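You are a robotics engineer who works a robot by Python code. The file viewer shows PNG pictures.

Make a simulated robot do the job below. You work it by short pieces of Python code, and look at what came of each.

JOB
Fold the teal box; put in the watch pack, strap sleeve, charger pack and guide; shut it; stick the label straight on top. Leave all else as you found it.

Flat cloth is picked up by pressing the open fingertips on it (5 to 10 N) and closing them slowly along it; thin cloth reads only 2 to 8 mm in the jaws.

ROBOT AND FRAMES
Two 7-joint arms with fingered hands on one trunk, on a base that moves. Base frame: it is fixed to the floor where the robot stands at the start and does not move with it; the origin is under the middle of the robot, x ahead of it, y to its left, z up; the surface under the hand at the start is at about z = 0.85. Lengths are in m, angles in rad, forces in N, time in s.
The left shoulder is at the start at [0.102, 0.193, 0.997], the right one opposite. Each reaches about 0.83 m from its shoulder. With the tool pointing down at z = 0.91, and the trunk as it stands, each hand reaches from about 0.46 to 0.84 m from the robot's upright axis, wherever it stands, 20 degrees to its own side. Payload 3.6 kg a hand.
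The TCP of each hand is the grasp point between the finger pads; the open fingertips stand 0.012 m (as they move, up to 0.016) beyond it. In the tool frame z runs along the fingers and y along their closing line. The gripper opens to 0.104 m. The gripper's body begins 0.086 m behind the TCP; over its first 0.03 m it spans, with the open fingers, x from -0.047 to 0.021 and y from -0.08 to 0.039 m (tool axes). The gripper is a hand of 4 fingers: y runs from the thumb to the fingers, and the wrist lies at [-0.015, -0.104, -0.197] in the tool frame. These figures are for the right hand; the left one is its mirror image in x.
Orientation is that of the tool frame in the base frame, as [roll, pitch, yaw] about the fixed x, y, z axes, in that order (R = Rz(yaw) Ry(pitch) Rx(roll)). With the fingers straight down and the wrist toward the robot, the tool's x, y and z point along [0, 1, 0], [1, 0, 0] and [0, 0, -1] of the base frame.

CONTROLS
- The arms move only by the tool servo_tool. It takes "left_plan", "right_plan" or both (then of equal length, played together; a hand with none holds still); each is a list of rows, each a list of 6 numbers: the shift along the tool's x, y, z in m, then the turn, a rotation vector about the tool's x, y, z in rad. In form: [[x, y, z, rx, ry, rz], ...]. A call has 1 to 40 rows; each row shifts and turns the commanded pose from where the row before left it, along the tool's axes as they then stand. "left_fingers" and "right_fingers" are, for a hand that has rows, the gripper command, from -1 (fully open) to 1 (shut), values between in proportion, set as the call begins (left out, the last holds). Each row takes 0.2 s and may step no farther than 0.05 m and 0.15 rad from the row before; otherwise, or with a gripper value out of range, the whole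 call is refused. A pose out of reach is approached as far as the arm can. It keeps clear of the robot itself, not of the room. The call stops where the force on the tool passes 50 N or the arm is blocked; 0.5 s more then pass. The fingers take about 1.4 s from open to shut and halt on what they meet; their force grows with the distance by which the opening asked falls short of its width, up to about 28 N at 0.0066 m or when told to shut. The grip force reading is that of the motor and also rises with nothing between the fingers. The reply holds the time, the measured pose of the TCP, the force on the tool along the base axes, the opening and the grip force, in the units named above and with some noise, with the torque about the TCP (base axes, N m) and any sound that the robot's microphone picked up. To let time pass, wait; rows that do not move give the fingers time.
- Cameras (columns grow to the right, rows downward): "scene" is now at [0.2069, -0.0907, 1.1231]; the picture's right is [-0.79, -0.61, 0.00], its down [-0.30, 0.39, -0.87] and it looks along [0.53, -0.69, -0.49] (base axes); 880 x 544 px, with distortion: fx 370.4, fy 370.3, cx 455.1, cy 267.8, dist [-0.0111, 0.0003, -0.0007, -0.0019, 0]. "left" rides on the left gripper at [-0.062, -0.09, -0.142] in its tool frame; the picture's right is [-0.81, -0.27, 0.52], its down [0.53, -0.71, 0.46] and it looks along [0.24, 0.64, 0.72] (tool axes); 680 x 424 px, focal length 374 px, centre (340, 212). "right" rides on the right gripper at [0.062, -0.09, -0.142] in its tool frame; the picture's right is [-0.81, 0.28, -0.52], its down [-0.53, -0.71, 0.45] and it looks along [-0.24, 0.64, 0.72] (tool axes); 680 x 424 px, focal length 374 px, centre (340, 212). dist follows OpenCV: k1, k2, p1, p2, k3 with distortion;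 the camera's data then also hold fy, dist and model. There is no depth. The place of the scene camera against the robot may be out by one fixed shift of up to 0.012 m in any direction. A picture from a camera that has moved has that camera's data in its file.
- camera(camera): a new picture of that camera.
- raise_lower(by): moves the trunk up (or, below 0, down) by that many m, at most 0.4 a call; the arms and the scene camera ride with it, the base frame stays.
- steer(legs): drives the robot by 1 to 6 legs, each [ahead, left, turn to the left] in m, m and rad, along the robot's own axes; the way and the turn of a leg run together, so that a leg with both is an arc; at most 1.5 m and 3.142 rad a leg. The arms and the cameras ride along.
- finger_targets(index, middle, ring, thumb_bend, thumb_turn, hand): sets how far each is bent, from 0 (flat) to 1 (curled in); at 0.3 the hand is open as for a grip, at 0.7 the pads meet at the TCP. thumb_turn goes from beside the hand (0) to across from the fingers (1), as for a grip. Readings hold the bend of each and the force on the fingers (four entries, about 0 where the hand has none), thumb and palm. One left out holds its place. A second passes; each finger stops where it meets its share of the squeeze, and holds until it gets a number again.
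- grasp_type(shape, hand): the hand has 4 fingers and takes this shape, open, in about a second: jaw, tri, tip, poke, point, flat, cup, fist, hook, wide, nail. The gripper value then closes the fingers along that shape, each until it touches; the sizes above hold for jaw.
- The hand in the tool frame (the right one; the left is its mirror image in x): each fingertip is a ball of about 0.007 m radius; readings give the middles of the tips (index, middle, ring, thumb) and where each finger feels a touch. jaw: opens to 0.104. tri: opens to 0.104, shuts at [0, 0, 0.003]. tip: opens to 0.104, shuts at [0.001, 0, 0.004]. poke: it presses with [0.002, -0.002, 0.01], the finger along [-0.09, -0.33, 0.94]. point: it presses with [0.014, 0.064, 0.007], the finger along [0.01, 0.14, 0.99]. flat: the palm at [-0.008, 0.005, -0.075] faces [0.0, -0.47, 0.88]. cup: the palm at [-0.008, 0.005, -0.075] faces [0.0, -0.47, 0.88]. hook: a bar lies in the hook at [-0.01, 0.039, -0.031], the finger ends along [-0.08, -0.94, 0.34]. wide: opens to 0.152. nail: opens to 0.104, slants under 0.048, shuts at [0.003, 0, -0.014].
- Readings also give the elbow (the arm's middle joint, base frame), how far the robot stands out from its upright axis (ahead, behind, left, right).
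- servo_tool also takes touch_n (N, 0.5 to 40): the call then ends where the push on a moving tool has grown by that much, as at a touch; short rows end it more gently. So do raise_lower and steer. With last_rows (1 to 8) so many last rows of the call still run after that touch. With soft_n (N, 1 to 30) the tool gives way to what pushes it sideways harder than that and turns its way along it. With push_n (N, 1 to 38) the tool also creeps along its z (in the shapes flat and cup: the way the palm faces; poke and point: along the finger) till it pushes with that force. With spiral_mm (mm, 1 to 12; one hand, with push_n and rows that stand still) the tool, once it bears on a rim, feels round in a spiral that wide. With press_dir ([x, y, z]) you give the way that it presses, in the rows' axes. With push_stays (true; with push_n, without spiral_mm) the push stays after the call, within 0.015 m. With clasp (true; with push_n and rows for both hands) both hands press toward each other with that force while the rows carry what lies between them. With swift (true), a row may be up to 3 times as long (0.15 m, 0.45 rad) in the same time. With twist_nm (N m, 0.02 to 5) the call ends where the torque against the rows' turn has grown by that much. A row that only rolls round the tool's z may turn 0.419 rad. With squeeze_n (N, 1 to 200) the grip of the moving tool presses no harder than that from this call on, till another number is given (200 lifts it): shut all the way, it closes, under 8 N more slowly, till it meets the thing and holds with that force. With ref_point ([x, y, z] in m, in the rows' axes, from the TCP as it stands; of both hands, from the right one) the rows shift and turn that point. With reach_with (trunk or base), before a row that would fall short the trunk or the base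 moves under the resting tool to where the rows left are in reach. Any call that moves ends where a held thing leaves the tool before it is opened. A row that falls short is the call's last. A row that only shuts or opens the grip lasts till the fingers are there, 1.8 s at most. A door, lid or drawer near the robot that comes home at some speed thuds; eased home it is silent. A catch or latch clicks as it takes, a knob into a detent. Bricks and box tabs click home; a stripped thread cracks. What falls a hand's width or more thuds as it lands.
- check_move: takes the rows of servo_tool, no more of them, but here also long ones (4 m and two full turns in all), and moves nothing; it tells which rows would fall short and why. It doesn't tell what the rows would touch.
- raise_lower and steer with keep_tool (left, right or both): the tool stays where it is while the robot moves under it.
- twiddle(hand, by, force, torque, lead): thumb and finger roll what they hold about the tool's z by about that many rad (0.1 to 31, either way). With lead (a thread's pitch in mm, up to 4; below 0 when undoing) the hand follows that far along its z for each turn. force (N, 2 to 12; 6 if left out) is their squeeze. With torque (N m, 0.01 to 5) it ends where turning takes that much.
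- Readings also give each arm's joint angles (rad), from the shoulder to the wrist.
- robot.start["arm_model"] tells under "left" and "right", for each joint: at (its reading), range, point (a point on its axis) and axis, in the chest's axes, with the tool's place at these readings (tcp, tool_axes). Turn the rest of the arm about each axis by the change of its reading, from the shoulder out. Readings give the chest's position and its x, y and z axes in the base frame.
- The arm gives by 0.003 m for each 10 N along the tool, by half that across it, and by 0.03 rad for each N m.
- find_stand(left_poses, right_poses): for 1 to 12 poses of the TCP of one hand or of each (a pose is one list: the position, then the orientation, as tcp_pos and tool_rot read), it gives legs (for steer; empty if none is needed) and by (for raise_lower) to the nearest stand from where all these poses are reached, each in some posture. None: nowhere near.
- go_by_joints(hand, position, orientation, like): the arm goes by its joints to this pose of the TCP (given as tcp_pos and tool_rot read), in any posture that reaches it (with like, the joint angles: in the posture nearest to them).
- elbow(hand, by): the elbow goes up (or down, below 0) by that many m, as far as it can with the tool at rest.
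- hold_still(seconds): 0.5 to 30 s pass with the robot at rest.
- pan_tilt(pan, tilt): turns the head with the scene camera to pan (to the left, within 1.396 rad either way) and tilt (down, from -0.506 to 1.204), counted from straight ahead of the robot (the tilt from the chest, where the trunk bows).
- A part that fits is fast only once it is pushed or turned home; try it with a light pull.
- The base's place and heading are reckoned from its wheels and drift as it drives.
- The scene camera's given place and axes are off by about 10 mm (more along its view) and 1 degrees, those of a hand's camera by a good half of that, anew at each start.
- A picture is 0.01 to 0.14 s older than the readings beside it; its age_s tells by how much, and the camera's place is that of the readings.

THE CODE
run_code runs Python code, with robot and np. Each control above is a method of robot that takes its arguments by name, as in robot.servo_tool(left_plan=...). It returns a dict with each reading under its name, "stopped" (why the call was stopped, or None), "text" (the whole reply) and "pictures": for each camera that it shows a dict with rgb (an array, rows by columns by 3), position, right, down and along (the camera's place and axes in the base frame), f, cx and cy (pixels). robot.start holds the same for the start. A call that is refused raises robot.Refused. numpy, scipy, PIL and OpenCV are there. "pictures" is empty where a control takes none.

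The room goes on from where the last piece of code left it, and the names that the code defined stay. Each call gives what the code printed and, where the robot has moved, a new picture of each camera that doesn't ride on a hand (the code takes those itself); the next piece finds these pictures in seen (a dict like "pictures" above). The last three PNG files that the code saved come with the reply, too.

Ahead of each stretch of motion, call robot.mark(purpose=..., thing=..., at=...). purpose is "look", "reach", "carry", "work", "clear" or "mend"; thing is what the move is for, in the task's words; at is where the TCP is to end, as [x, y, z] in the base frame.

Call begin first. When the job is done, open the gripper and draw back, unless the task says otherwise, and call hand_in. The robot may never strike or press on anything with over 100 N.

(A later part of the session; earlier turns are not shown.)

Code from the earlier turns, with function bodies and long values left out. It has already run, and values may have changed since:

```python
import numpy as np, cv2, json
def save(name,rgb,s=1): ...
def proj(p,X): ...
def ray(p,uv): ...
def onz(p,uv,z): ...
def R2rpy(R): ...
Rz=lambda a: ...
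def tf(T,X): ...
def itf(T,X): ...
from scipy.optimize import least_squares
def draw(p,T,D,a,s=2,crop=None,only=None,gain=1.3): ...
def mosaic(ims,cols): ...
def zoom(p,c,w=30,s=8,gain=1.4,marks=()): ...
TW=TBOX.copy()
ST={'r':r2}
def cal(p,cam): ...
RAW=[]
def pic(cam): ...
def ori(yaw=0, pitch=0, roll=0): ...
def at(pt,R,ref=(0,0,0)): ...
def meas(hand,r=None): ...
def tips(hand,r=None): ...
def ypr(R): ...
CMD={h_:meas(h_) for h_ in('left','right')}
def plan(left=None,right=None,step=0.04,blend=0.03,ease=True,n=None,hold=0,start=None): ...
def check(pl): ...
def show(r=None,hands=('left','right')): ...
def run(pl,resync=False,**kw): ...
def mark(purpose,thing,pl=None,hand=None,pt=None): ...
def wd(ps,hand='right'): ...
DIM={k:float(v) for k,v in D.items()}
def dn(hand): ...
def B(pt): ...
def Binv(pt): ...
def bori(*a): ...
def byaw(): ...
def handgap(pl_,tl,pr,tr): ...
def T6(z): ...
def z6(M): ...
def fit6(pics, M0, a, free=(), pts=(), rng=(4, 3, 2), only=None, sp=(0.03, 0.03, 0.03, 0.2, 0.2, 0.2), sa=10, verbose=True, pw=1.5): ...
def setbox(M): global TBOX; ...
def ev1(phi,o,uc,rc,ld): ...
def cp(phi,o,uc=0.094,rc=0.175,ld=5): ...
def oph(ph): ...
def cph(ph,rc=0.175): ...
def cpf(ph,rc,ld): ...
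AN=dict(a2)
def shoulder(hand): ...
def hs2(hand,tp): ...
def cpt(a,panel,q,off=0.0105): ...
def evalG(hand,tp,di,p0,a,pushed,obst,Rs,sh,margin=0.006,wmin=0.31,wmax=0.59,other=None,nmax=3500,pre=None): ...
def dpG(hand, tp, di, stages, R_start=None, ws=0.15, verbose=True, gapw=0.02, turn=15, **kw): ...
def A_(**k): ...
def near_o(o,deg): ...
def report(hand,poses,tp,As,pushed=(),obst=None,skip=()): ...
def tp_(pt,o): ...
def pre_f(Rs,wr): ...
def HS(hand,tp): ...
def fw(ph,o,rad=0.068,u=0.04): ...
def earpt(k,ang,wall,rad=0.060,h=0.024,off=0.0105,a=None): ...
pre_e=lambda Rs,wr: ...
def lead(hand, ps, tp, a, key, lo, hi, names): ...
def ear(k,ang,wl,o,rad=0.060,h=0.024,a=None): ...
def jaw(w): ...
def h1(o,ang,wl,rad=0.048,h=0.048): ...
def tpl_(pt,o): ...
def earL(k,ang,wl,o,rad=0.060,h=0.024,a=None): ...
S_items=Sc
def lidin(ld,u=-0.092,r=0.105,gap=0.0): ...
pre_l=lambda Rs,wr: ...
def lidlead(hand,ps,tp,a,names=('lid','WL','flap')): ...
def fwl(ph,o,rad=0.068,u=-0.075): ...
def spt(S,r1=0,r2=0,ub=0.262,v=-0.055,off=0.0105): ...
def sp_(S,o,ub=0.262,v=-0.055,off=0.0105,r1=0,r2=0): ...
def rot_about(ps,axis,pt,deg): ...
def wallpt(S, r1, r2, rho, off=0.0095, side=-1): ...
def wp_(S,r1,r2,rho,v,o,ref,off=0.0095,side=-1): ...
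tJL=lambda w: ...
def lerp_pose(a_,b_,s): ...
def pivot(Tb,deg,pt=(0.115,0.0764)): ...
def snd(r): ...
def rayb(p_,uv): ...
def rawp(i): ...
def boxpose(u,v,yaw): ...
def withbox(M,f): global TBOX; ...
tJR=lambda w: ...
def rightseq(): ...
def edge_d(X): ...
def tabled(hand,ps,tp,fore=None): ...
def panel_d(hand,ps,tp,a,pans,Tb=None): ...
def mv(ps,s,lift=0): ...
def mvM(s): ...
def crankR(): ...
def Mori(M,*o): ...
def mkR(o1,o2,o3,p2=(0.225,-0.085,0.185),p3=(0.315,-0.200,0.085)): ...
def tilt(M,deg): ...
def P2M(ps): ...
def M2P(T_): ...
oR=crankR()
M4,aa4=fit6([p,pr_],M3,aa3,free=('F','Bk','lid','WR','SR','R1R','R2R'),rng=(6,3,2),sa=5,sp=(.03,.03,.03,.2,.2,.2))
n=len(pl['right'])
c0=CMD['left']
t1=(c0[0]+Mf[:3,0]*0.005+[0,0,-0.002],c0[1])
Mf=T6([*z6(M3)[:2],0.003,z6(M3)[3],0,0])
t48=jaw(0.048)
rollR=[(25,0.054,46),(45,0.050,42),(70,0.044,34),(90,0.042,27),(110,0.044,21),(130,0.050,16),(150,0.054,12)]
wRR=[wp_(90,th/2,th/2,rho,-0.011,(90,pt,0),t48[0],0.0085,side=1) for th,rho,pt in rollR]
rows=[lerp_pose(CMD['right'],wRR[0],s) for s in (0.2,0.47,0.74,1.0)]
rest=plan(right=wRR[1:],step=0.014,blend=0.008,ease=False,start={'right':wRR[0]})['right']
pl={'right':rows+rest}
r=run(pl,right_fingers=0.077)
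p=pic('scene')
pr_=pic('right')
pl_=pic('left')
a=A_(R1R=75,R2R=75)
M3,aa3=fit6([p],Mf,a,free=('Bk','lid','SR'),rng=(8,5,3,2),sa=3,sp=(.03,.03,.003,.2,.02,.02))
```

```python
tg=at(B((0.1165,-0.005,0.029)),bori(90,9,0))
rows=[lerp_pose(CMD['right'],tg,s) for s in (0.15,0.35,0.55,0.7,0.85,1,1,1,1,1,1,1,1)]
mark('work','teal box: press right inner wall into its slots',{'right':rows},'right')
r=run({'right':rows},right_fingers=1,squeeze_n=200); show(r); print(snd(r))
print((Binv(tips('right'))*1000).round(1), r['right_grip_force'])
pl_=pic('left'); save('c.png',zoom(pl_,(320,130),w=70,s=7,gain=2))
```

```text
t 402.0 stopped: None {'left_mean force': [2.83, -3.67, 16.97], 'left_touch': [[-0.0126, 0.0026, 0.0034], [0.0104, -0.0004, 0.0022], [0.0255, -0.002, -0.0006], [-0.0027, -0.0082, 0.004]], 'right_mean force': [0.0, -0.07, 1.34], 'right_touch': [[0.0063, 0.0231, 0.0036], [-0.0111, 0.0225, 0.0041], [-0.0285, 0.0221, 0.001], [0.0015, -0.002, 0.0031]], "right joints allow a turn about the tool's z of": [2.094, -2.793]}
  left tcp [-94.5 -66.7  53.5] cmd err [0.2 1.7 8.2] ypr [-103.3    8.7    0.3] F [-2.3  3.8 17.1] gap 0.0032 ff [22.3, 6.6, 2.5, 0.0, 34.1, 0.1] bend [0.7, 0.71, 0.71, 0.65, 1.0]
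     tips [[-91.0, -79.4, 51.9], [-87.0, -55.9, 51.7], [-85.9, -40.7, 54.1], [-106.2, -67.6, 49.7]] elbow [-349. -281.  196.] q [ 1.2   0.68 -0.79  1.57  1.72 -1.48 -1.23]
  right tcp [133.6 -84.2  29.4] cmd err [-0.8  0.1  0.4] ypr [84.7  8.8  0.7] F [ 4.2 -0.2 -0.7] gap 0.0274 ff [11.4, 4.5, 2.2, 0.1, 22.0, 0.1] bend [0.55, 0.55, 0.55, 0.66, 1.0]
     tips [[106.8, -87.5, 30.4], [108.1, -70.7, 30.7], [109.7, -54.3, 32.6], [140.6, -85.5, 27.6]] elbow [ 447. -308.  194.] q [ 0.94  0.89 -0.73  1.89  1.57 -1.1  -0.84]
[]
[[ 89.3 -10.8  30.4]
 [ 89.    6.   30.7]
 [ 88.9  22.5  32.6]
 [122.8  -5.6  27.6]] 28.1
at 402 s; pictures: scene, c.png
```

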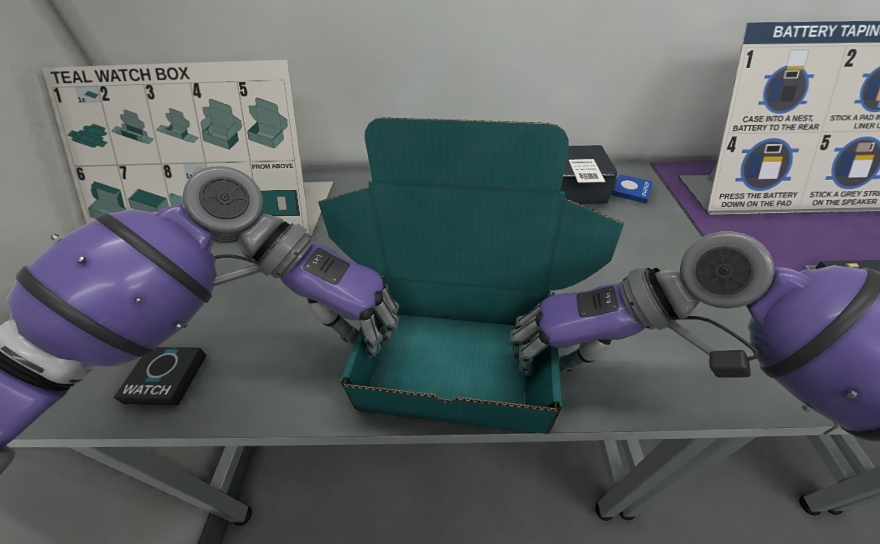

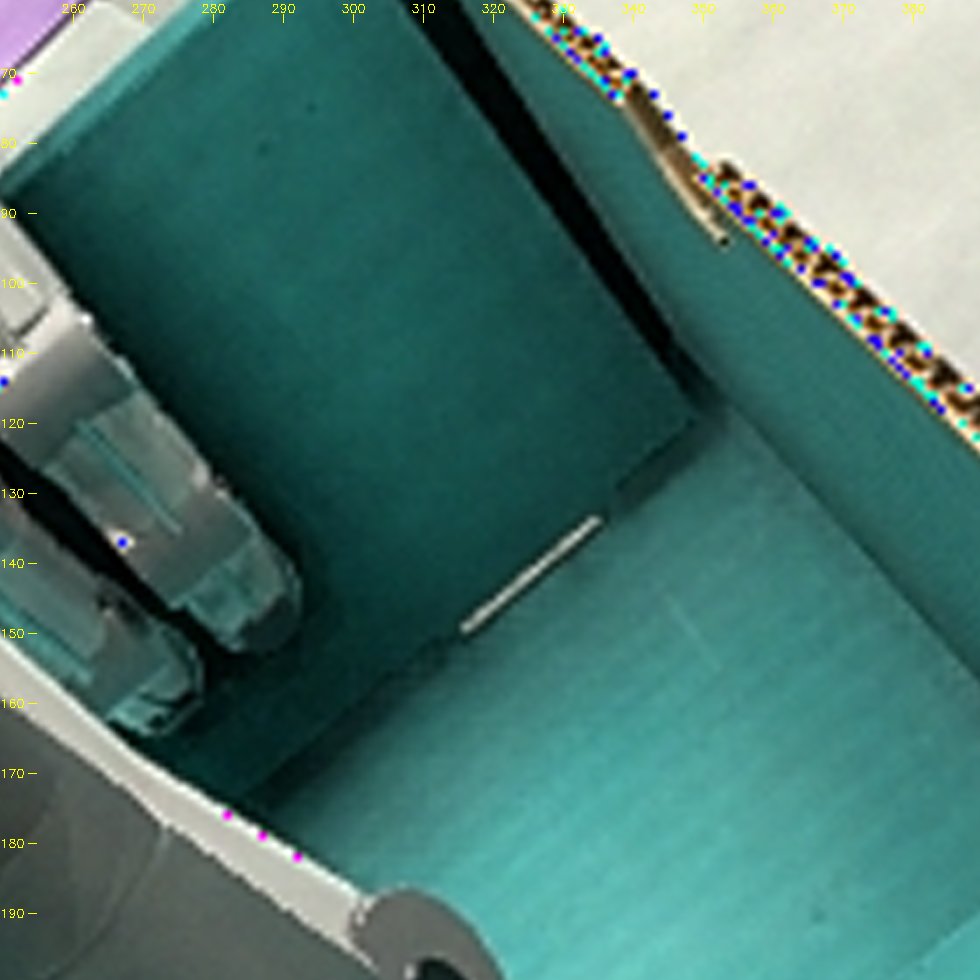

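```python
tg2=(CMD['right'][0]+Mf[:3,0]*0.005+[0,0,0.001],CMD['right'][1])
rows=[lerp_pose(CMD['right'],tg2,s) for s in (0.2,0.45,0.7,0.9,1,1,1)]
r=run({'right':rows},right_fingers=1); show(r); print(snd(r))
print((Binv(tips('right'))*1000).round(1), r['right_grip_force'])
pl_=pic('left'); save('c.png',zoom(pl_,(320,130),w=70,s=7,gain=1.9))
```

```text
t 406.1 stopped: None {'left_mean force': [3.57, -3.24, 17.0], 'left_touch': [[-0.0123, 0.0019, 0.0036], [0.0108, 0.0, 0.0018], [0.026, -0.0012, -0.0012], [-0.0025, -0.0081, 0.0023]], 'right_mean force': [-4.19, -0.46, 0.28], 'right_touch': [[0.0067, 0.0143, 0.0025], [-0.01, 0.0148, 0.0011], [-0.0278, 0.0142, -0.0027], [0.0012, 0.005, 0.0006]], "right joints allow a turn about the tool's z of": [2.094, -2.793]}
  left tcp [-94.6 -66.8  53.4] cmd err [0.1 1.6 8.1] ypr [-103.3    8.7    0.3] F [-4.2  4.6 16.5] gap 0.0028 ff [21.8, 6.5, 2.2, 0.1, 34.5, 0.0] bend [0.7, 0.71, 0.71, 0.65, 1.0]
     tips [[-91.1, -79.5, 51.8], [-87.1, -56.0, 51.6], [-86.0, -40.7, 54.0], [-107.9, -67.4, 49.1]] elbow [-349. -281.  196.] q [ 1.2   0.68 -0.79  1.57  1.72 -1.48 -1.23]
  right tcp [141.2 -85.3  28.6] cmd err [ 1.8 -0.5 -1.4] ypr [84.7  8.8  0.7] F [ 5.6 -1.1 -0.5] gap 0.0165 ff [11.2, 2.8, 1.4, 0.0, 21.4, 0.1] bend [0.63, 0.62, 0.61, 0.74, 1.0]
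     tips [[122.3, -89.0, 28.4], [123.1, -73.4, 28.4], [123.7, -55.7, 32.4], [140.7, -86.5, 27.8]] elbow [ 449. -311.  195.] q [ 0.94  0.9  -0.72  1.88  1.59 -1.1  -0.85]
[]
[[104.9 -10.8  28.4]
 [104.2   4.8  28.4]
 [103.   22.4  32.4]
 [123.   -6.5  27.8]] 27.9
at 406 s; pictures: scene, c.png
```

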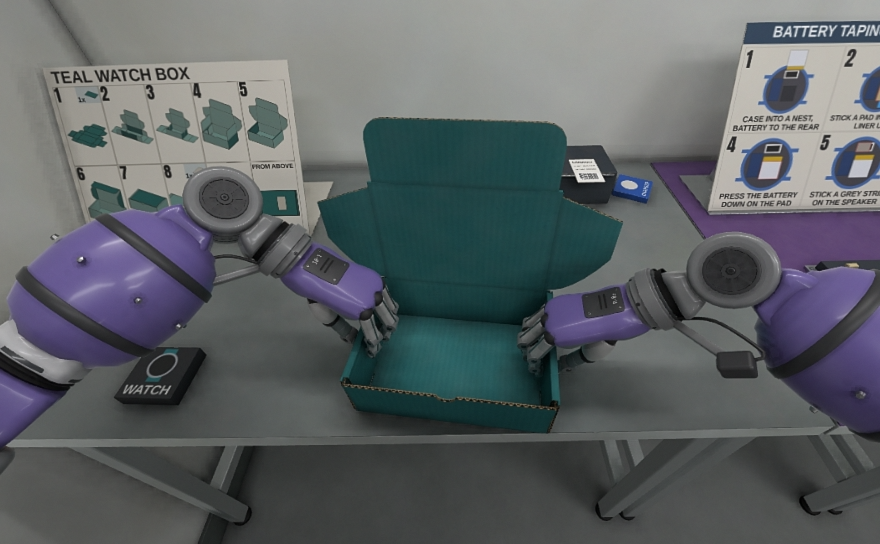

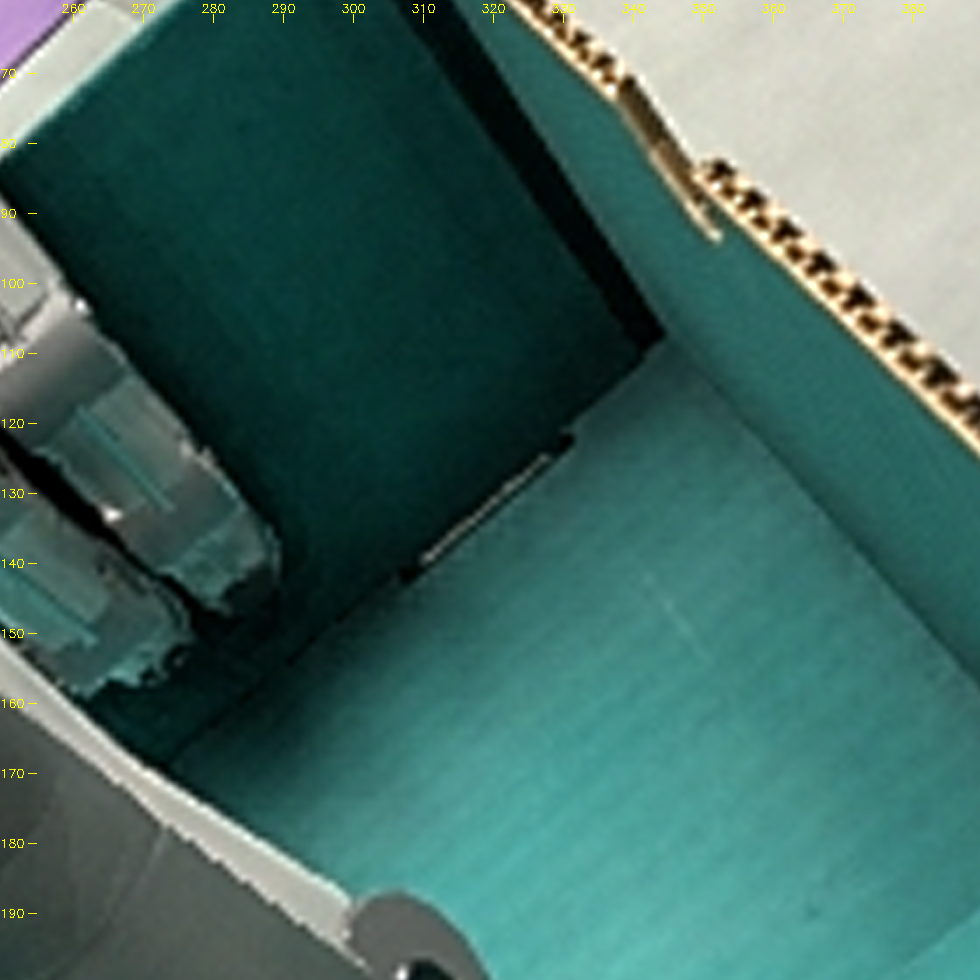

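```python
c0=CMD['right']; pc_=c0[0]+c0[1]@np.array([0,0.009,0])
t1=rot_about(c0,Mf[:3,1],pc_,5.7); t1=(t1[0]+Mf[:3,0]*0.004,t1[1])
print(ypr(Mf[:3,:3].T@t1[1]))
rows=[lerp_pose(c0,t1,s) for s in (0.3,0.65,1,1,1,1,1,1,1,1,1,1)]
mark('work','teal box: press right ridge down',pt=t1[0]-[0,0,0.011])
r=run({'right':rows},resync=True,push_n=24,press_dir=dn('right'),squeeze_n=8); show(r); print(snd(r))
print((Binv(tips('right'))*1000).round(1), r['right_grip_force'])
pl_=pic('left'); save('c.png',zoom(pl_,(320,130),w=70,s=7,gain=1.9))
```

```text
[90.  14.7  0. ]
t 408.8 stopped: None {'left_mean force': [4.87, -0.87, 15.85], 'left_touch': [[-0.0057, 0.0027, 0.0018], [0.0108, 0.0006, 0.0015], [0.0257, -0.0003, -0.0006], [-0.0009, -0.0072, 0.0029]], 'right_mean force': [-1.7, 1.26, 21.07], 'right_touch': [[0.0095, 0.0281, -0.0545], None, [-0.0268, 0.0138, -0.0019], [0.0006, 0.0037, 0.003]], "right joints allow a turn about the tool's z of": [2.793, -2.618], 'heard': 'click, click'}
  left tcp [-96.7 -69.9  52.5] cmd err [-2.  -1.5  7.2] ypr [-103.8    8.7    0.5] F [-4.1  1.7 14.4] gap 0.0042 ff [14.7, 8.2, 3.5, 0.0, 30.6, 0.0] bend [0.7, 0.71, 0.71, 0.65, 1.0]
     tips [[-90.5, -76.2, 49.4], [-88.9, -59.6, 50.6], [-87.1, -44.9, 53.1], [-107.0, -69.2, 49.5]] elbow [-349. -279.  196.] q [ 1.19  0.67 -0.79  1.57  1.72 -1.48 -1.24]
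  right tcp [140.  -84.1  18.6] cmd err [0. 0. 0.] ypr [84.6 14.4 -0.1] F [ 0.  -2.  22.8] gap 0.0151 ff [14.5, 0.0, 1.4, 0.1, 11.5, 0.0] bend [0.59, 0.59, 0.61, 0.74, 1.0]
     tips [[116.9, -88.4, 19.9], [119.6, -71.1, 20.6], [123.2, -55.3, 23.4], [141.7, -84.7, 15.2]] elbow [ 452. -326.  188.] q [ 0.86  0.9  -0.67  1.83  1.68 -1.03 -1.  ]
['heard: click, click']
[[ 99.5 -10.8  19.9]
 [100.4   6.7  20.6]
 [102.4  22.8  23.4]
 [123.7  -4.6  15.2]] 7.7
at 409 s; pictures: scene, c.png
```

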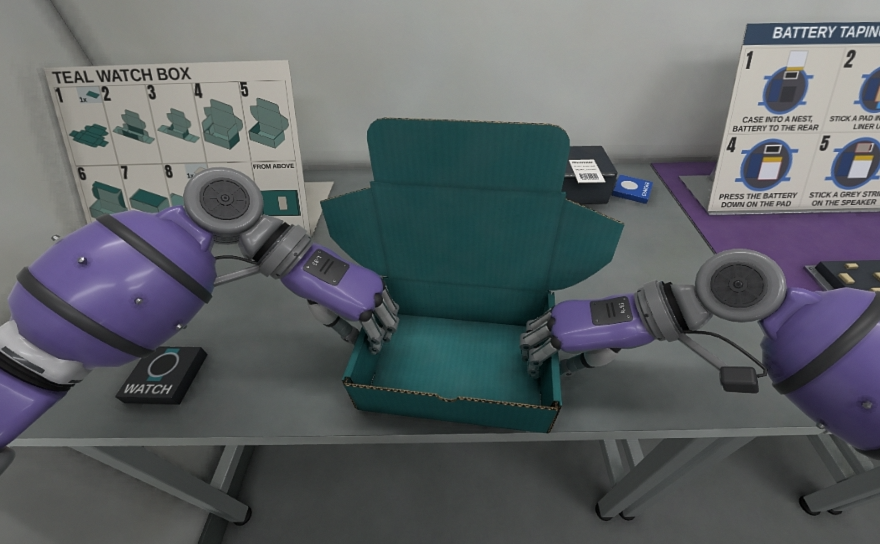

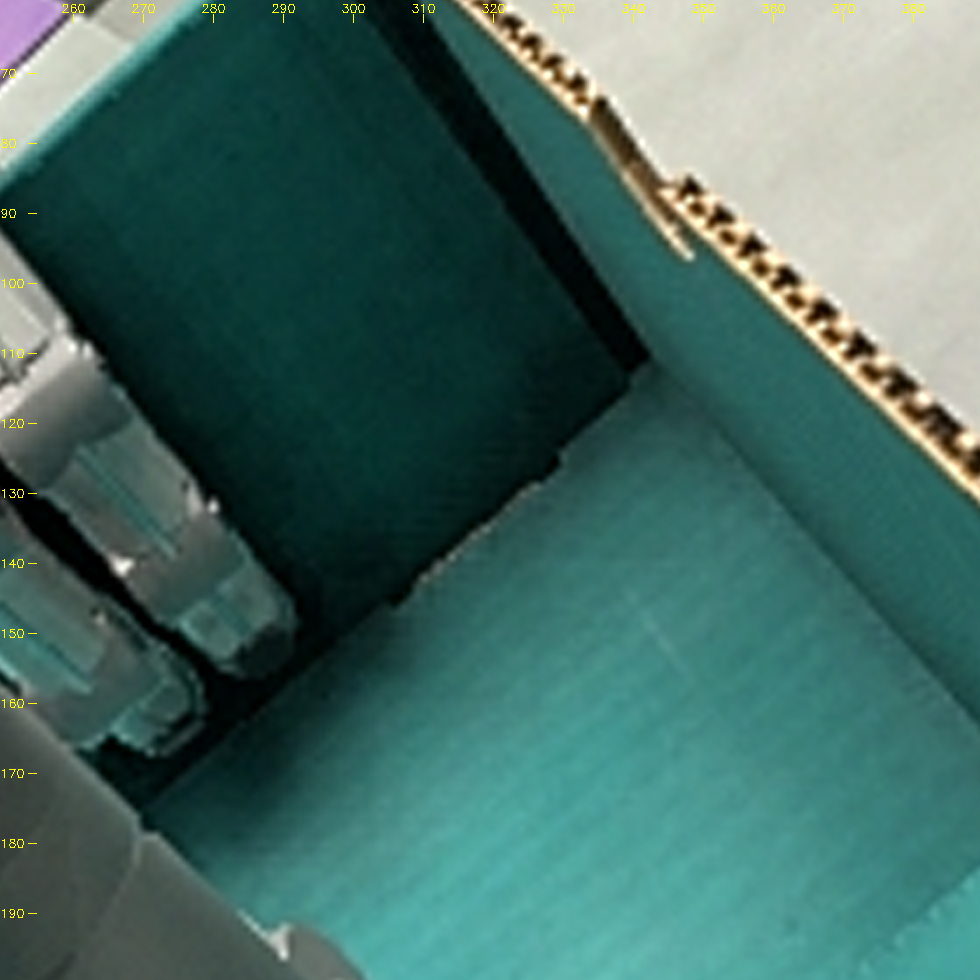

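```python
AN.update(R1R=90,R2R=90,SR=90)
print(len(RAW))
items={'watch':(-0.38,-0.08,0.03),'strap':(-0.51,-0.04,0.012),'guide':(-0.59,0.09,0.003),'charger':(0.38,0.37,0.02),'label':(0.26,0.30,0.08)}
def views(name,cams=('scene','left','right')):
    out=[];X=tf(TW,[items[name]]); seenp=[]
    for i,(cam,p_,r_) in enumerate(RAW):
        if cam not in cams: continue
        q=cal(p_,cam); q['id']=i; d=X[0]-np.array(q['position'])
        if d@np.array(q['along'])<0.05: continue
        uv=proj(q,X)[0]; H_,W_=np.asarray(q['rgb']).shape[:2]
        if 15<uv[0]<W_-15 and 15<uv[1]<H_-15:
            out.append((i,cam,np.linalg.norm(d),uv,itf(TW,q['position'])))
    return out
for nme in items:
    vs=views(nme); last=None; print(nme)
    for i,cam,d,uv,c in vs:
        if cam=='scene':
            if last is not None and np.linalg.norm(c-last)<0.02: continue
            last=c
        if cam=='scene' or d<0.6: print('  ',i,cam,round(d,2),uv.round(),(c*1000).round(),RAW[i][2].get('time_s'))
print(S_items.keys(), itf(TW,S_items['position']))
```

```text
224
watch
   0 scene 0.64 [158. 354.] [  33. -327.  454.] 12.3
   7 right 0.44 [116.  37.] [ -11. -306.  103.] 20.2
   25 right 0.42 [64. 38.] [ -18. -285.  114.] 91.2
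   28 right 0.42 [45. 32.] [ -19. -270.  115.] 94.5
   32 right 0.42 [55. 58.] [ -37. -321.   80.] 108.7
   34 right 0.52 [118. 144.] [ 103. -238.  133.] 113.1
   39 right 0.54 [133. 120.] [ 121. -244.  127.] 118.8
   42 right 0.55 [165. 114.] [ 125. -275.  104.] 121.7
   145 left 0.31 [ 38. 340.] [-302. -368.  -66.] 318.3
strap
   0 scene 0.76 [ 97. 334.] [  33. -327.  454.] 12.3
guide
   0 scene 0.87 [109. 273.] [  33. -327.  454.] 12.3
charger
   0 scene 0.89 [634. 178.] [  33. -327.  454.] 12.3
label
   0 scene 0.76 [591. 170.] [  33. -327.  454.] 12.3
   1 left 0.57 [82. 83.] [-173.  -62.  167.] 12.3
   6 left 0.58 [65. 82.] [-173.  -81.  151.] 20.2
   22 left 0.58 [66. 83.] [-174.  -81.  150.] 69.7
   26 left 0.55 [74. 71.] [-163.  -45.  151.] 91.2
   46 right 0.33 [499. 393.] [266. -21. 152.] 132.7
   48 left 0.57 [407.  45.] [ 187. -259.  162.] 139.5
   51 right 0.33 [499. 394.] [266. -18. 152.] 144.9
   54 right 0.3 [586. 331.] [259.  -2.  93.] 147.2
   55 right 0.28 [637. 354.] [237.  24.  85.] 148.8
   58 right 0.28 [636. 354.] [237.  24.  85.] 152.9
   60 left 0.55 [ 25. 117.] [ -57. -139.  150.] 158.1
   61 right 0.28 [637. 355.] [236.  23.  85.] 158.1
   63 left 0.54 [ 35. 124.] [ -57. -138.  148.] 163.8
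   66 left 0.54 [ 35. 124.] [ -57. -138.  148.] 171.1
   69 left 0.54 [ 35. 124.] [ -57. -138.  148.] 171.1
   72 left 0.55 [ 35. 124.] [ -58. -138.  148.] 179.4
   77 right 0.3 [532. 119.] [338.  23. 169.] 190.3
   80 right 0.3 [530. 119.] [339.  20. 169.] 193.0
   92 right 0.57 [611. 402.] [ 174. -265.   69.] 228.8
   95 right 0.55 [631. 400.] [ 167. -244.   65.] 234.8
   98 right 0.55 [635. 400.] [ 168. -240.   58.] 239.2
   130 left 0.59 [584. 198.] [ -97. -158.  168.] 305.9
dict_keys(['position', 'right', 'down', 'along', 'f', 'cx', 'cy', 'fy', 'dist', 'model', 'age_s', 'rgb', 'id']) [ 0.033  -0.3268  0.4544]
at 409 s; pictures: none, as the robot has not moved
```

```python
ids=[i for i,x in enumerate(RAW) if x[0]=='scene' and x[2].get('time_s') in (318.3,)]; print(ids)
S1=rawp(ids[0])
ims=[np.asarray(pic('scene')['rgb']).astype(float) for _ in range(8)]
S2=dict(pic('scene')); S2['rgb']=np.mean(ims,0)
save('a.png',mosaic([zoom(S2,(160,376),w=55,s=6,gain=2.2),zoom(S1,(88,343),w=66,s=5,gain=1.4)],2))
save('b.png',mosaic([zoom(S1,(101,281),w=33,s=10,gain=1.2),zoom(S2,(632,188),w=27,s=12,gain=1.6)],2))
save('c.png',mosaic([zoom(S1,(582,175),w=42,s=8,gain=1.5),zoom(S1,(200,180),w=112,s=3,gain=1.2)],2))
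```

```text
[144]
at 409 s; pictures: a.png, b.png, c.png
```

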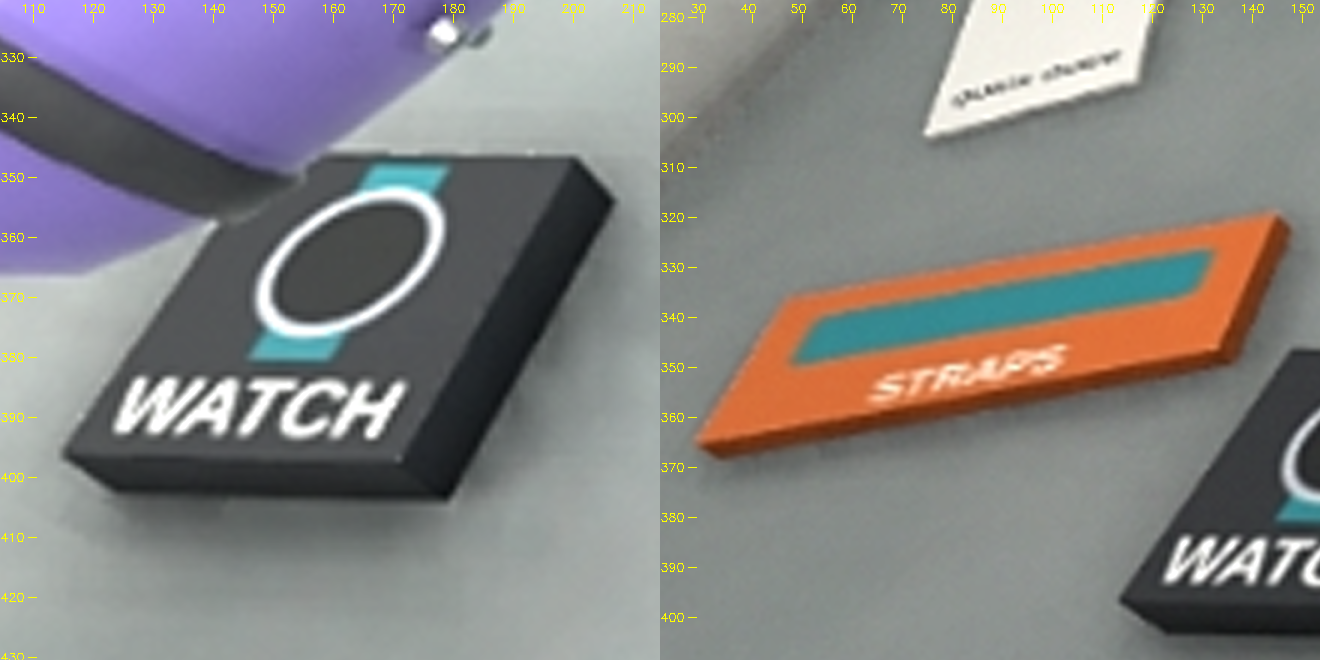

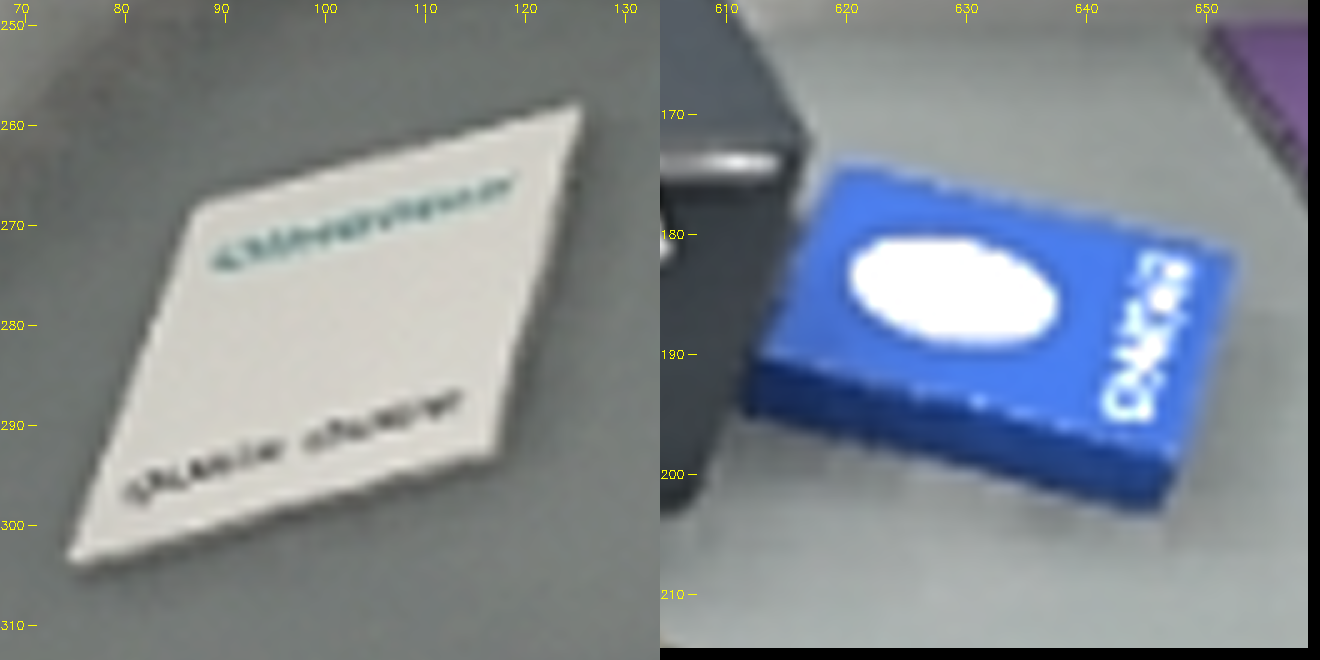

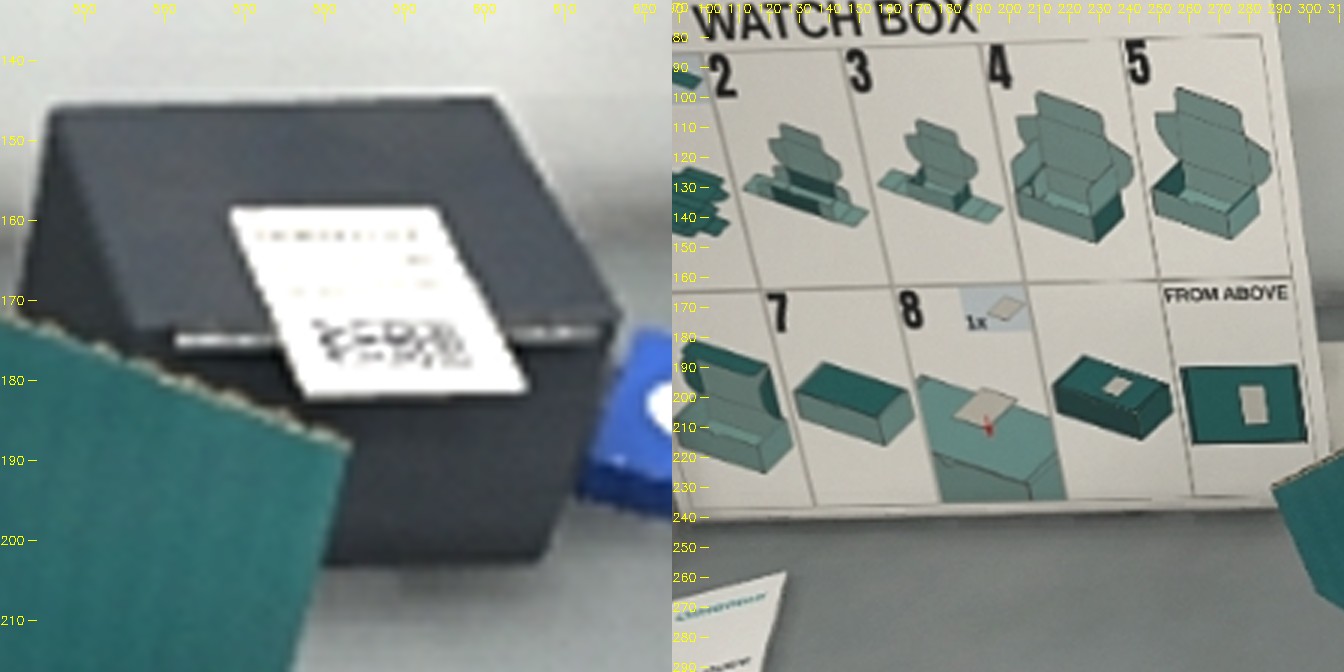

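```python
def cub(z):
    u,v,yaw,a_,b_,h=z; R=Rz(yaw)
    return {(sx,sy,t):np.array([u,v,0])+R@np.array([sx*a_/2,sy*b_/2,t*h]) for sx in(-1,1) for sy in(-1,1) for t in(0,1)}
def fitcub(obs,z0,prior=None):
    def f(z):
        C=cub(z); R_=[(proj(p_,tf(TW,[C[k]]))[0]-uv) for p_,k,uv in obs]
        if prior: R_+=[[(z[i]-m)/s] for i,m,s in prior]
        return np.concatenate(R_)
    so=least_squares(f,z0,x_scale=[.001,.001,.01,.001,.001,.001]); z=so.x
    print('centre',(z[:2]*1000).round(1),'yaw',round(np.degrees(z[2]),1),'size',(z[3:]*1000).round(1),'rms',np.sqrt(np.mean(so.fun**2)).round(2)); return z
def drawcub(p_,z,c,w,s,gain=1.5):
    im=zoom(p_,c,w=w,s=s,gain=gain); x0=int(round(c[0]))-w; y0=int(round(c[1]))-w; C=cub(z)
    for k1 in C:
        for k2 in C:
            if k1<k2 and sum(a!=b for a,b in zip(k1,k2))==1:
                uv=(proj(p_,tf(TW,[C[k1],C[k2]]))-[x0,y0]+.5)*s
                cv2.line(im,tuple(np.round(uv[0]*4).astype(int)),tuple(np.round(uv[1]*4).astype(int)),(255,40,40),1,cv2.LINE_AA,2)
    return im
IT={}
IT['watch']=fitcub([(S2,(-1,-1,1),(114.6,396.2)),(S2,(1,-1,1),(170.8,397.0)),(S2,(1,1,1),(200.3,346.6)),(S2,(1,1,0),(207.0,354.0)),(S2,(1,-1,0),(179.5,403.8)),(S2,(-1,-1,0),(124.0,402.7)),(S1,(-1,1,1),(147.8,346.3))],[-0.38,-0.08,0,0.075,0.09,0.02])
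IT['strap']=fitcub([(S1,(-1,-1,1),(28.5,364.8)),(S1,(1,-1,1),(133.6,346.2)),(S1,(1,1,1),(145.0,318.8)),(S1,(-1,1,1),(47.3,336.0)),(S1,(1,1,0),(147.6,322.3)),(S1,(1,-1,0),(136.8,349.3)),(S1,(-1,-1,0),(33.0,368.2))],[-0.51,-0.04,0.2,0.14,0.05,0.01])
IT['guide']=fitcub([(S1,(-1,-1,1),(74.0,303.8)),(S1,(1,-1,1),(117.0,292.6)),(S1,(1,1,1),(125.8,257.6)),(S1,(-1,1,1),(86.8,267.8))],[-0.59,0.09,0.3,0.06,0.085,0.002],prior=[(5,0.002,0.0003)])
IT['charger']=fitcub([(S2,(-1,-1,1),(612.3,190.0)),(S2,(1,-1,1),(647.6,198.4)),(S2,(1,1,1),(653.0,181.7)),(S2,(-1,1,1),(619.0,173.8)),(S2,(1,-1,0),(646.2,203.6)),(S2,(-1,-1,0),(611.0,195.0))],[0.38,0.37,-0.4,0.075,0.06,0.015])
IT['disp']=fitcub([(S1,(-1,1,1),(545.5,145.6)),(S1,(1,1,1),(601.3,144.5)),(S1,(1,-1,1),(617.2,172.3)),(S1,(-1,-1,1),(556.5,173.5)),(S1,(1,-1,0),(607.3,202.5)),(S2,(-1,-1,0),(553.0,204))][:5],[0.26,0.36,0,0.12,0.1,0.08])
save('a.png',mosaic([drawcub(S1,IT['watch'],(160,376),55,4,2.2),drawcub(S1,IT['strap'],(88,343),73,3),drawcub(S1,IT['guide'],(101,281),37,6,1.2),drawcub(S2,IT['charger'],(632,188),27,8),drawcub(S1,IT['disp'],(582,175),44,5)],3))
print(itf(TW,onz(S1,[(568.2,158.6),(593.6,158.4),(605.3,181.2),(577.6,181.9)],0.85+IT['disp'][5]))*1000)
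```

```text
centre [-377.5  -98.9] yaw 0.8 size [73.9 73.8 18.9] rms 0.13
centre [-519.4  -49.5] yaw 14.9 size [134.4  49.4   7.8] rms 0.27
centre [-597.5   76.4] yaw 26.2 size [60.4 91.1  2. ] rms 0.2
centre [376.6 355. ] yaw -26.0 size [70.7 70.2 12.2] rms 0.2
centre [253.5 362.3] yaw 2.5 size [117.8 110.7  70.6] rms 0.18
[[229.8943 360.7489  70.648 ]
 [281.1416 361.7881  70.648 ]
 [283.9968 278.0306  70.648 ]
 [232.1571 275.2599  70.648 ]]
at 409 s; pictures: a.png
```

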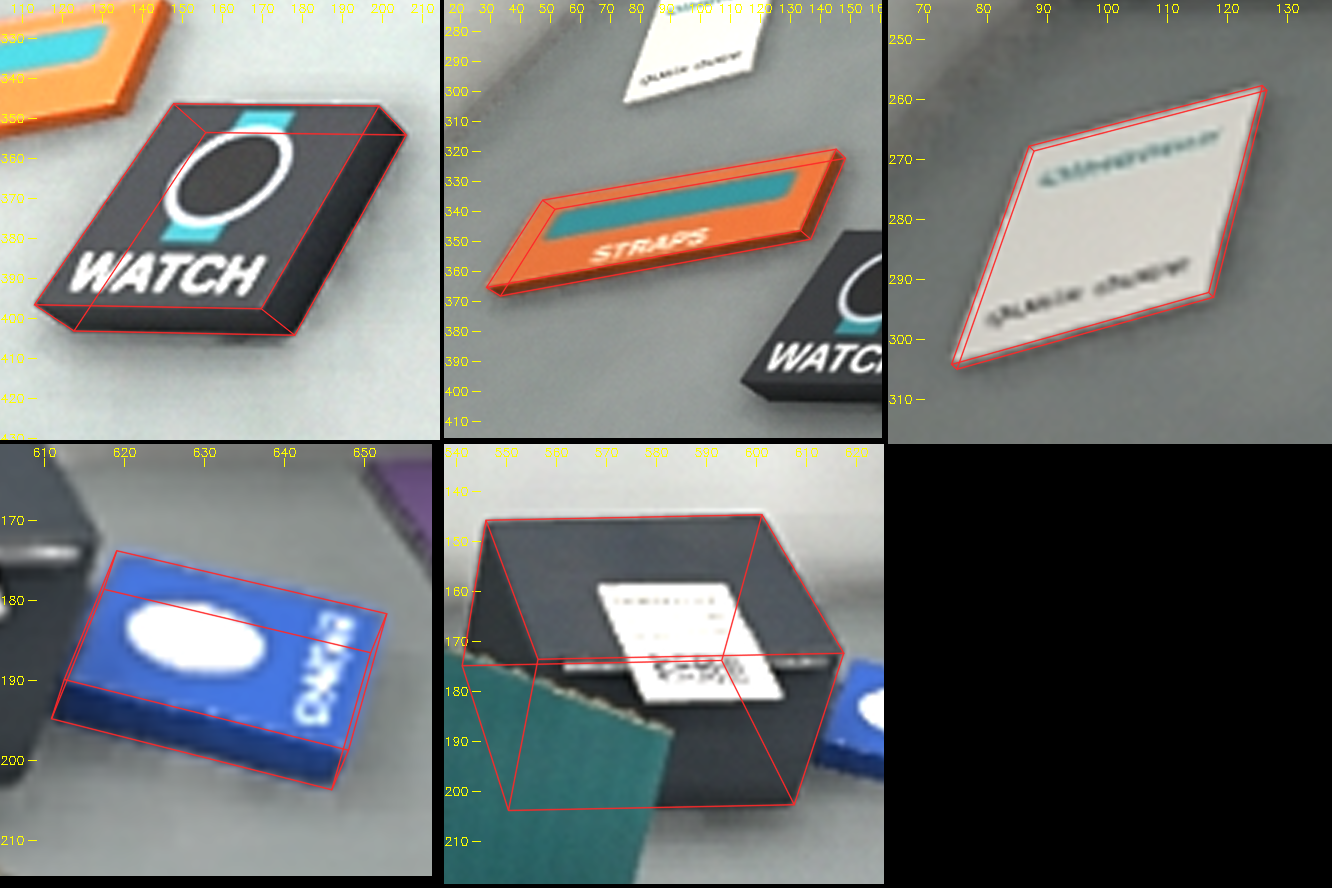

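```python
def P6(ps): return [float(v) for v in np.r_[tf(TW,ps[0]),R2rpy(TW[:3,:3]@ps[1])]]
def fs(L=None,R=None):
    kw={}
    if L: kw['left_poses']=[P6(x) for x in L]
    if R: kw['right_poses']=[P6(x) for x in R]
    try: return robot.find_stand(**kw)['text'].replace('\n',' | ')
    except Exception as e: return 'refused '+str(e)
def gp(name,yaw,pitch=0,roll=0,z=0.012): return (np.array([*IT[name][:2],z]),ori(yaw,pitch,roll))
for nme,L,R in [('watch',[gp('watch',1)],None),('strap',[gp('strap',15)],None),('guide b',[gp('guide',26)],None),('guide a',[gp('guide',-64)],None),('guide a roll',[gp('guide',-64,0,25)],None),('guide a116',[gp('guide',116)],None),
                ('charger',None,[gp('charger',-26)]),('charger p12',None,[gp('charger',-26,12)]),('charger p20',None,[gp('charger',-26,20)])]:
    h='left' if L else 'right'
    print(nme,wd(L or R,h),fs(L,R))
print(itf(TW,[*ST['r']['robot x, y, heading'][:2],0.85]), np.degrees(ST['r']['robot x, y, heading'][2]+1.3249), ST['r']['stands out'], robot.start['stands out'])
```

```text
watch [0.384] legs: [] | by: 0.0
strap [0.493] legs: [] | by: -0.1
guide b [0.62] legs: [[0.075, 0.075, 0.0]] | by: -0.1
guide a [0.758] legs: [[0.225, 0.225, 0.0]] | by: 0.0
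guide a roll [0.684] legs: [[0.15, 0.15, 0.0]] | by: 0.0
guide a116 [0.686] legs: [[0.15, 0.075, 0.0]] | by: -0.1
charger [0.729] legs: [[0.225, 0.0, 0.0]] | by: -0.1
charger p12 [0.699] legs: [[0.225, -0.075, 0.0]] | by: 0.0
charger p20 [0.685] legs: [[0.15, -0.075, 0.0]] | by: -0.1
[ 0.036  -0.5097  0.    ] 2.9736509567289757 [0.558, 0.26, 0.451, 0.504] [0.632, 0.294, 0.54, 0.561]
at 409 s; pictures: scene
```

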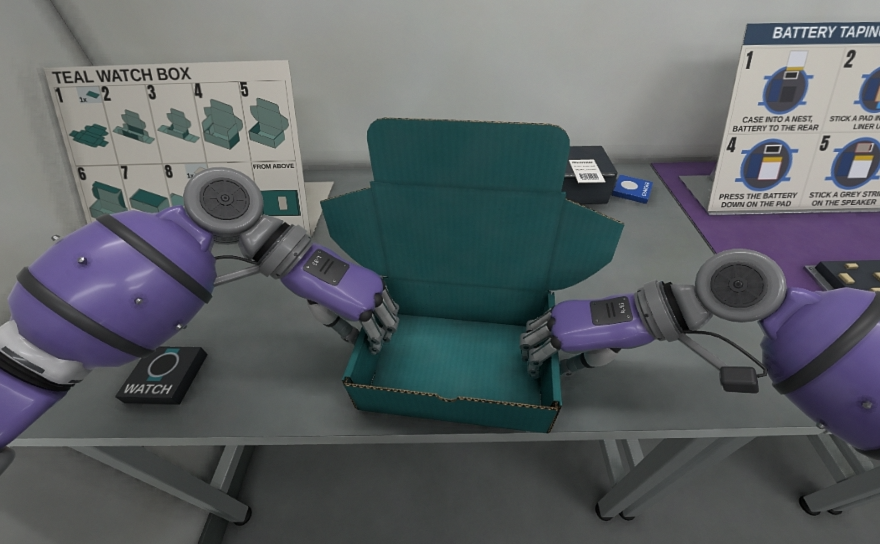

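```python
pl_=pic('left'); pr_=pic('right')
save('a.png',cv2.resize(np.asarray(pl_['rgb']),None,fx=2,fy=2,interpolation=cv2.INTER_CUBIC))
bx,by,bh=ST['r']['robot x, y, heading']; TR=T6([bx,by,0,bh,0,0])
# pictures in which the robot's body could be seen
cand=[]
for i,(cam,p_,r_) in enumerate(RAW):
    if cam=='scene': continue
    q=cal(p_,cam); b=r_['robot x, y, heading']; Tr=T6([b[0],b[1],0,b[2],0,0]); sc=0
    for z in (0.45,0.7,0.85,1.0):
        X=tf(Tr,[[0.05,0,z]]); d=X[0]-np.array(q['position'])
        if d@np.array(q['along'])>0.05:
            uv=proj(q,X)[0]; sc+= (0<uv[0]<680 and 0<uv[1]<424)
    if sc: cand.append((i,cam,sc,r_.get('time_s')))
print(cand)
print(itf(TR,pl_['position']), itf(TR,onz(pl_,[(625,270),(650,295)],0.0)))
```

```text
[(86, 'right', np.int64(1), 207.0)]
[0.4118 0.2279 1.0263] [[ 0.0419 -0.1368  0.    ]
 [ 0.0636 -0.0646  0.    ]]
at 409 s; pictures: a.png
```

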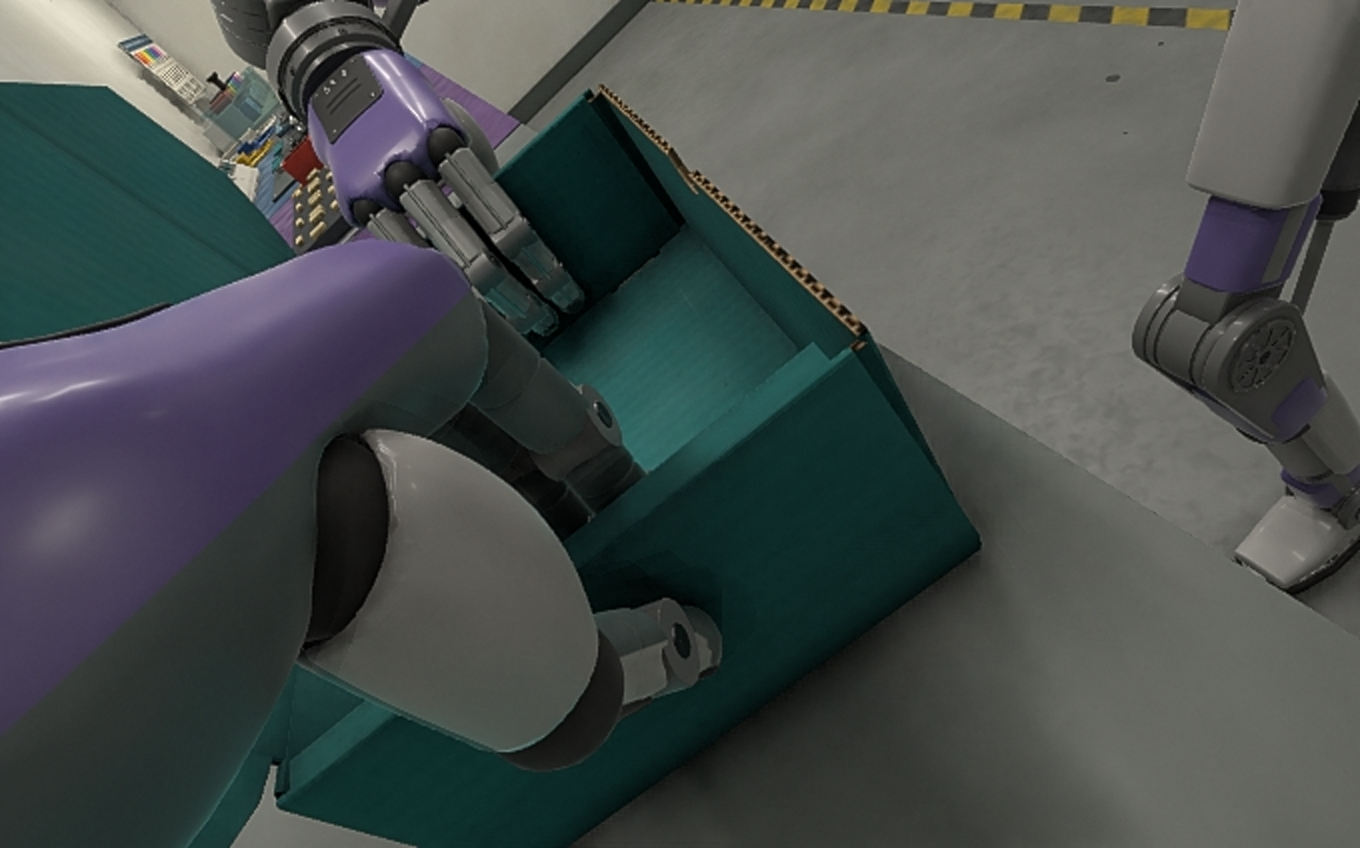

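```python
c_=itf(TR,pl_['position']); D_=ray(pl_,[(567,165),(594,92),(617,0),(640,100),(618,278)])@TR[:3,:3]
for d_ in D_: print([ (c_+d_*(y_-c_[1])/d_[1]).round(3).tolist() for y_ in (-0.06,-0.10,-0.16)])
save('a.png',zoom(S1,(110,330),w=150,s=3,gain=1.5))
save('b.png',cv2.resize(np.asarray(rawp(86)['rgb']),None,fx=1.6,fy=1.6,interpolation=cv2.INTER_CUBIC))
print((itf(TW,onz(S1,[(0,331),(40,290),(85,243)],0.85))*1000).round())
print((itf(TW,onz(S1,[(240,524),(605,520),(812,507)],0.0))*1000).round())
```

```text
[[0.174, -0.06, 0.596], [0.141, -0.1, 0.536], [0.091, -0.16, 0.447]]
[[0.113, -0.06, 0.665], [0.072, -0.1, 0.615], [0.009, -0.16, 0.54]]
[[0.065, -0.06, 0.747], [0.017, -0.1, 0.708], [-0.055, -0.16, 0.65]]
[[0.047, -0.06, 0.589], [-0.003, -0.1, 0.529], [-0.079, -0.16, 0.437]]
[[0.139, -0.06, 0.211], [0.101, -0.1, 0.098], [0.044, -0.16, -0.072]]
[[-685.  -31.    0.]
 [-691.   52.    0.]
 [-702.  171.    0.]]
[[-641. -132. -850.]
 [ 442.  -88. -850.]
 [1072.  -42. -850.]]
at 409 s; pictures: a.png, b.png
```

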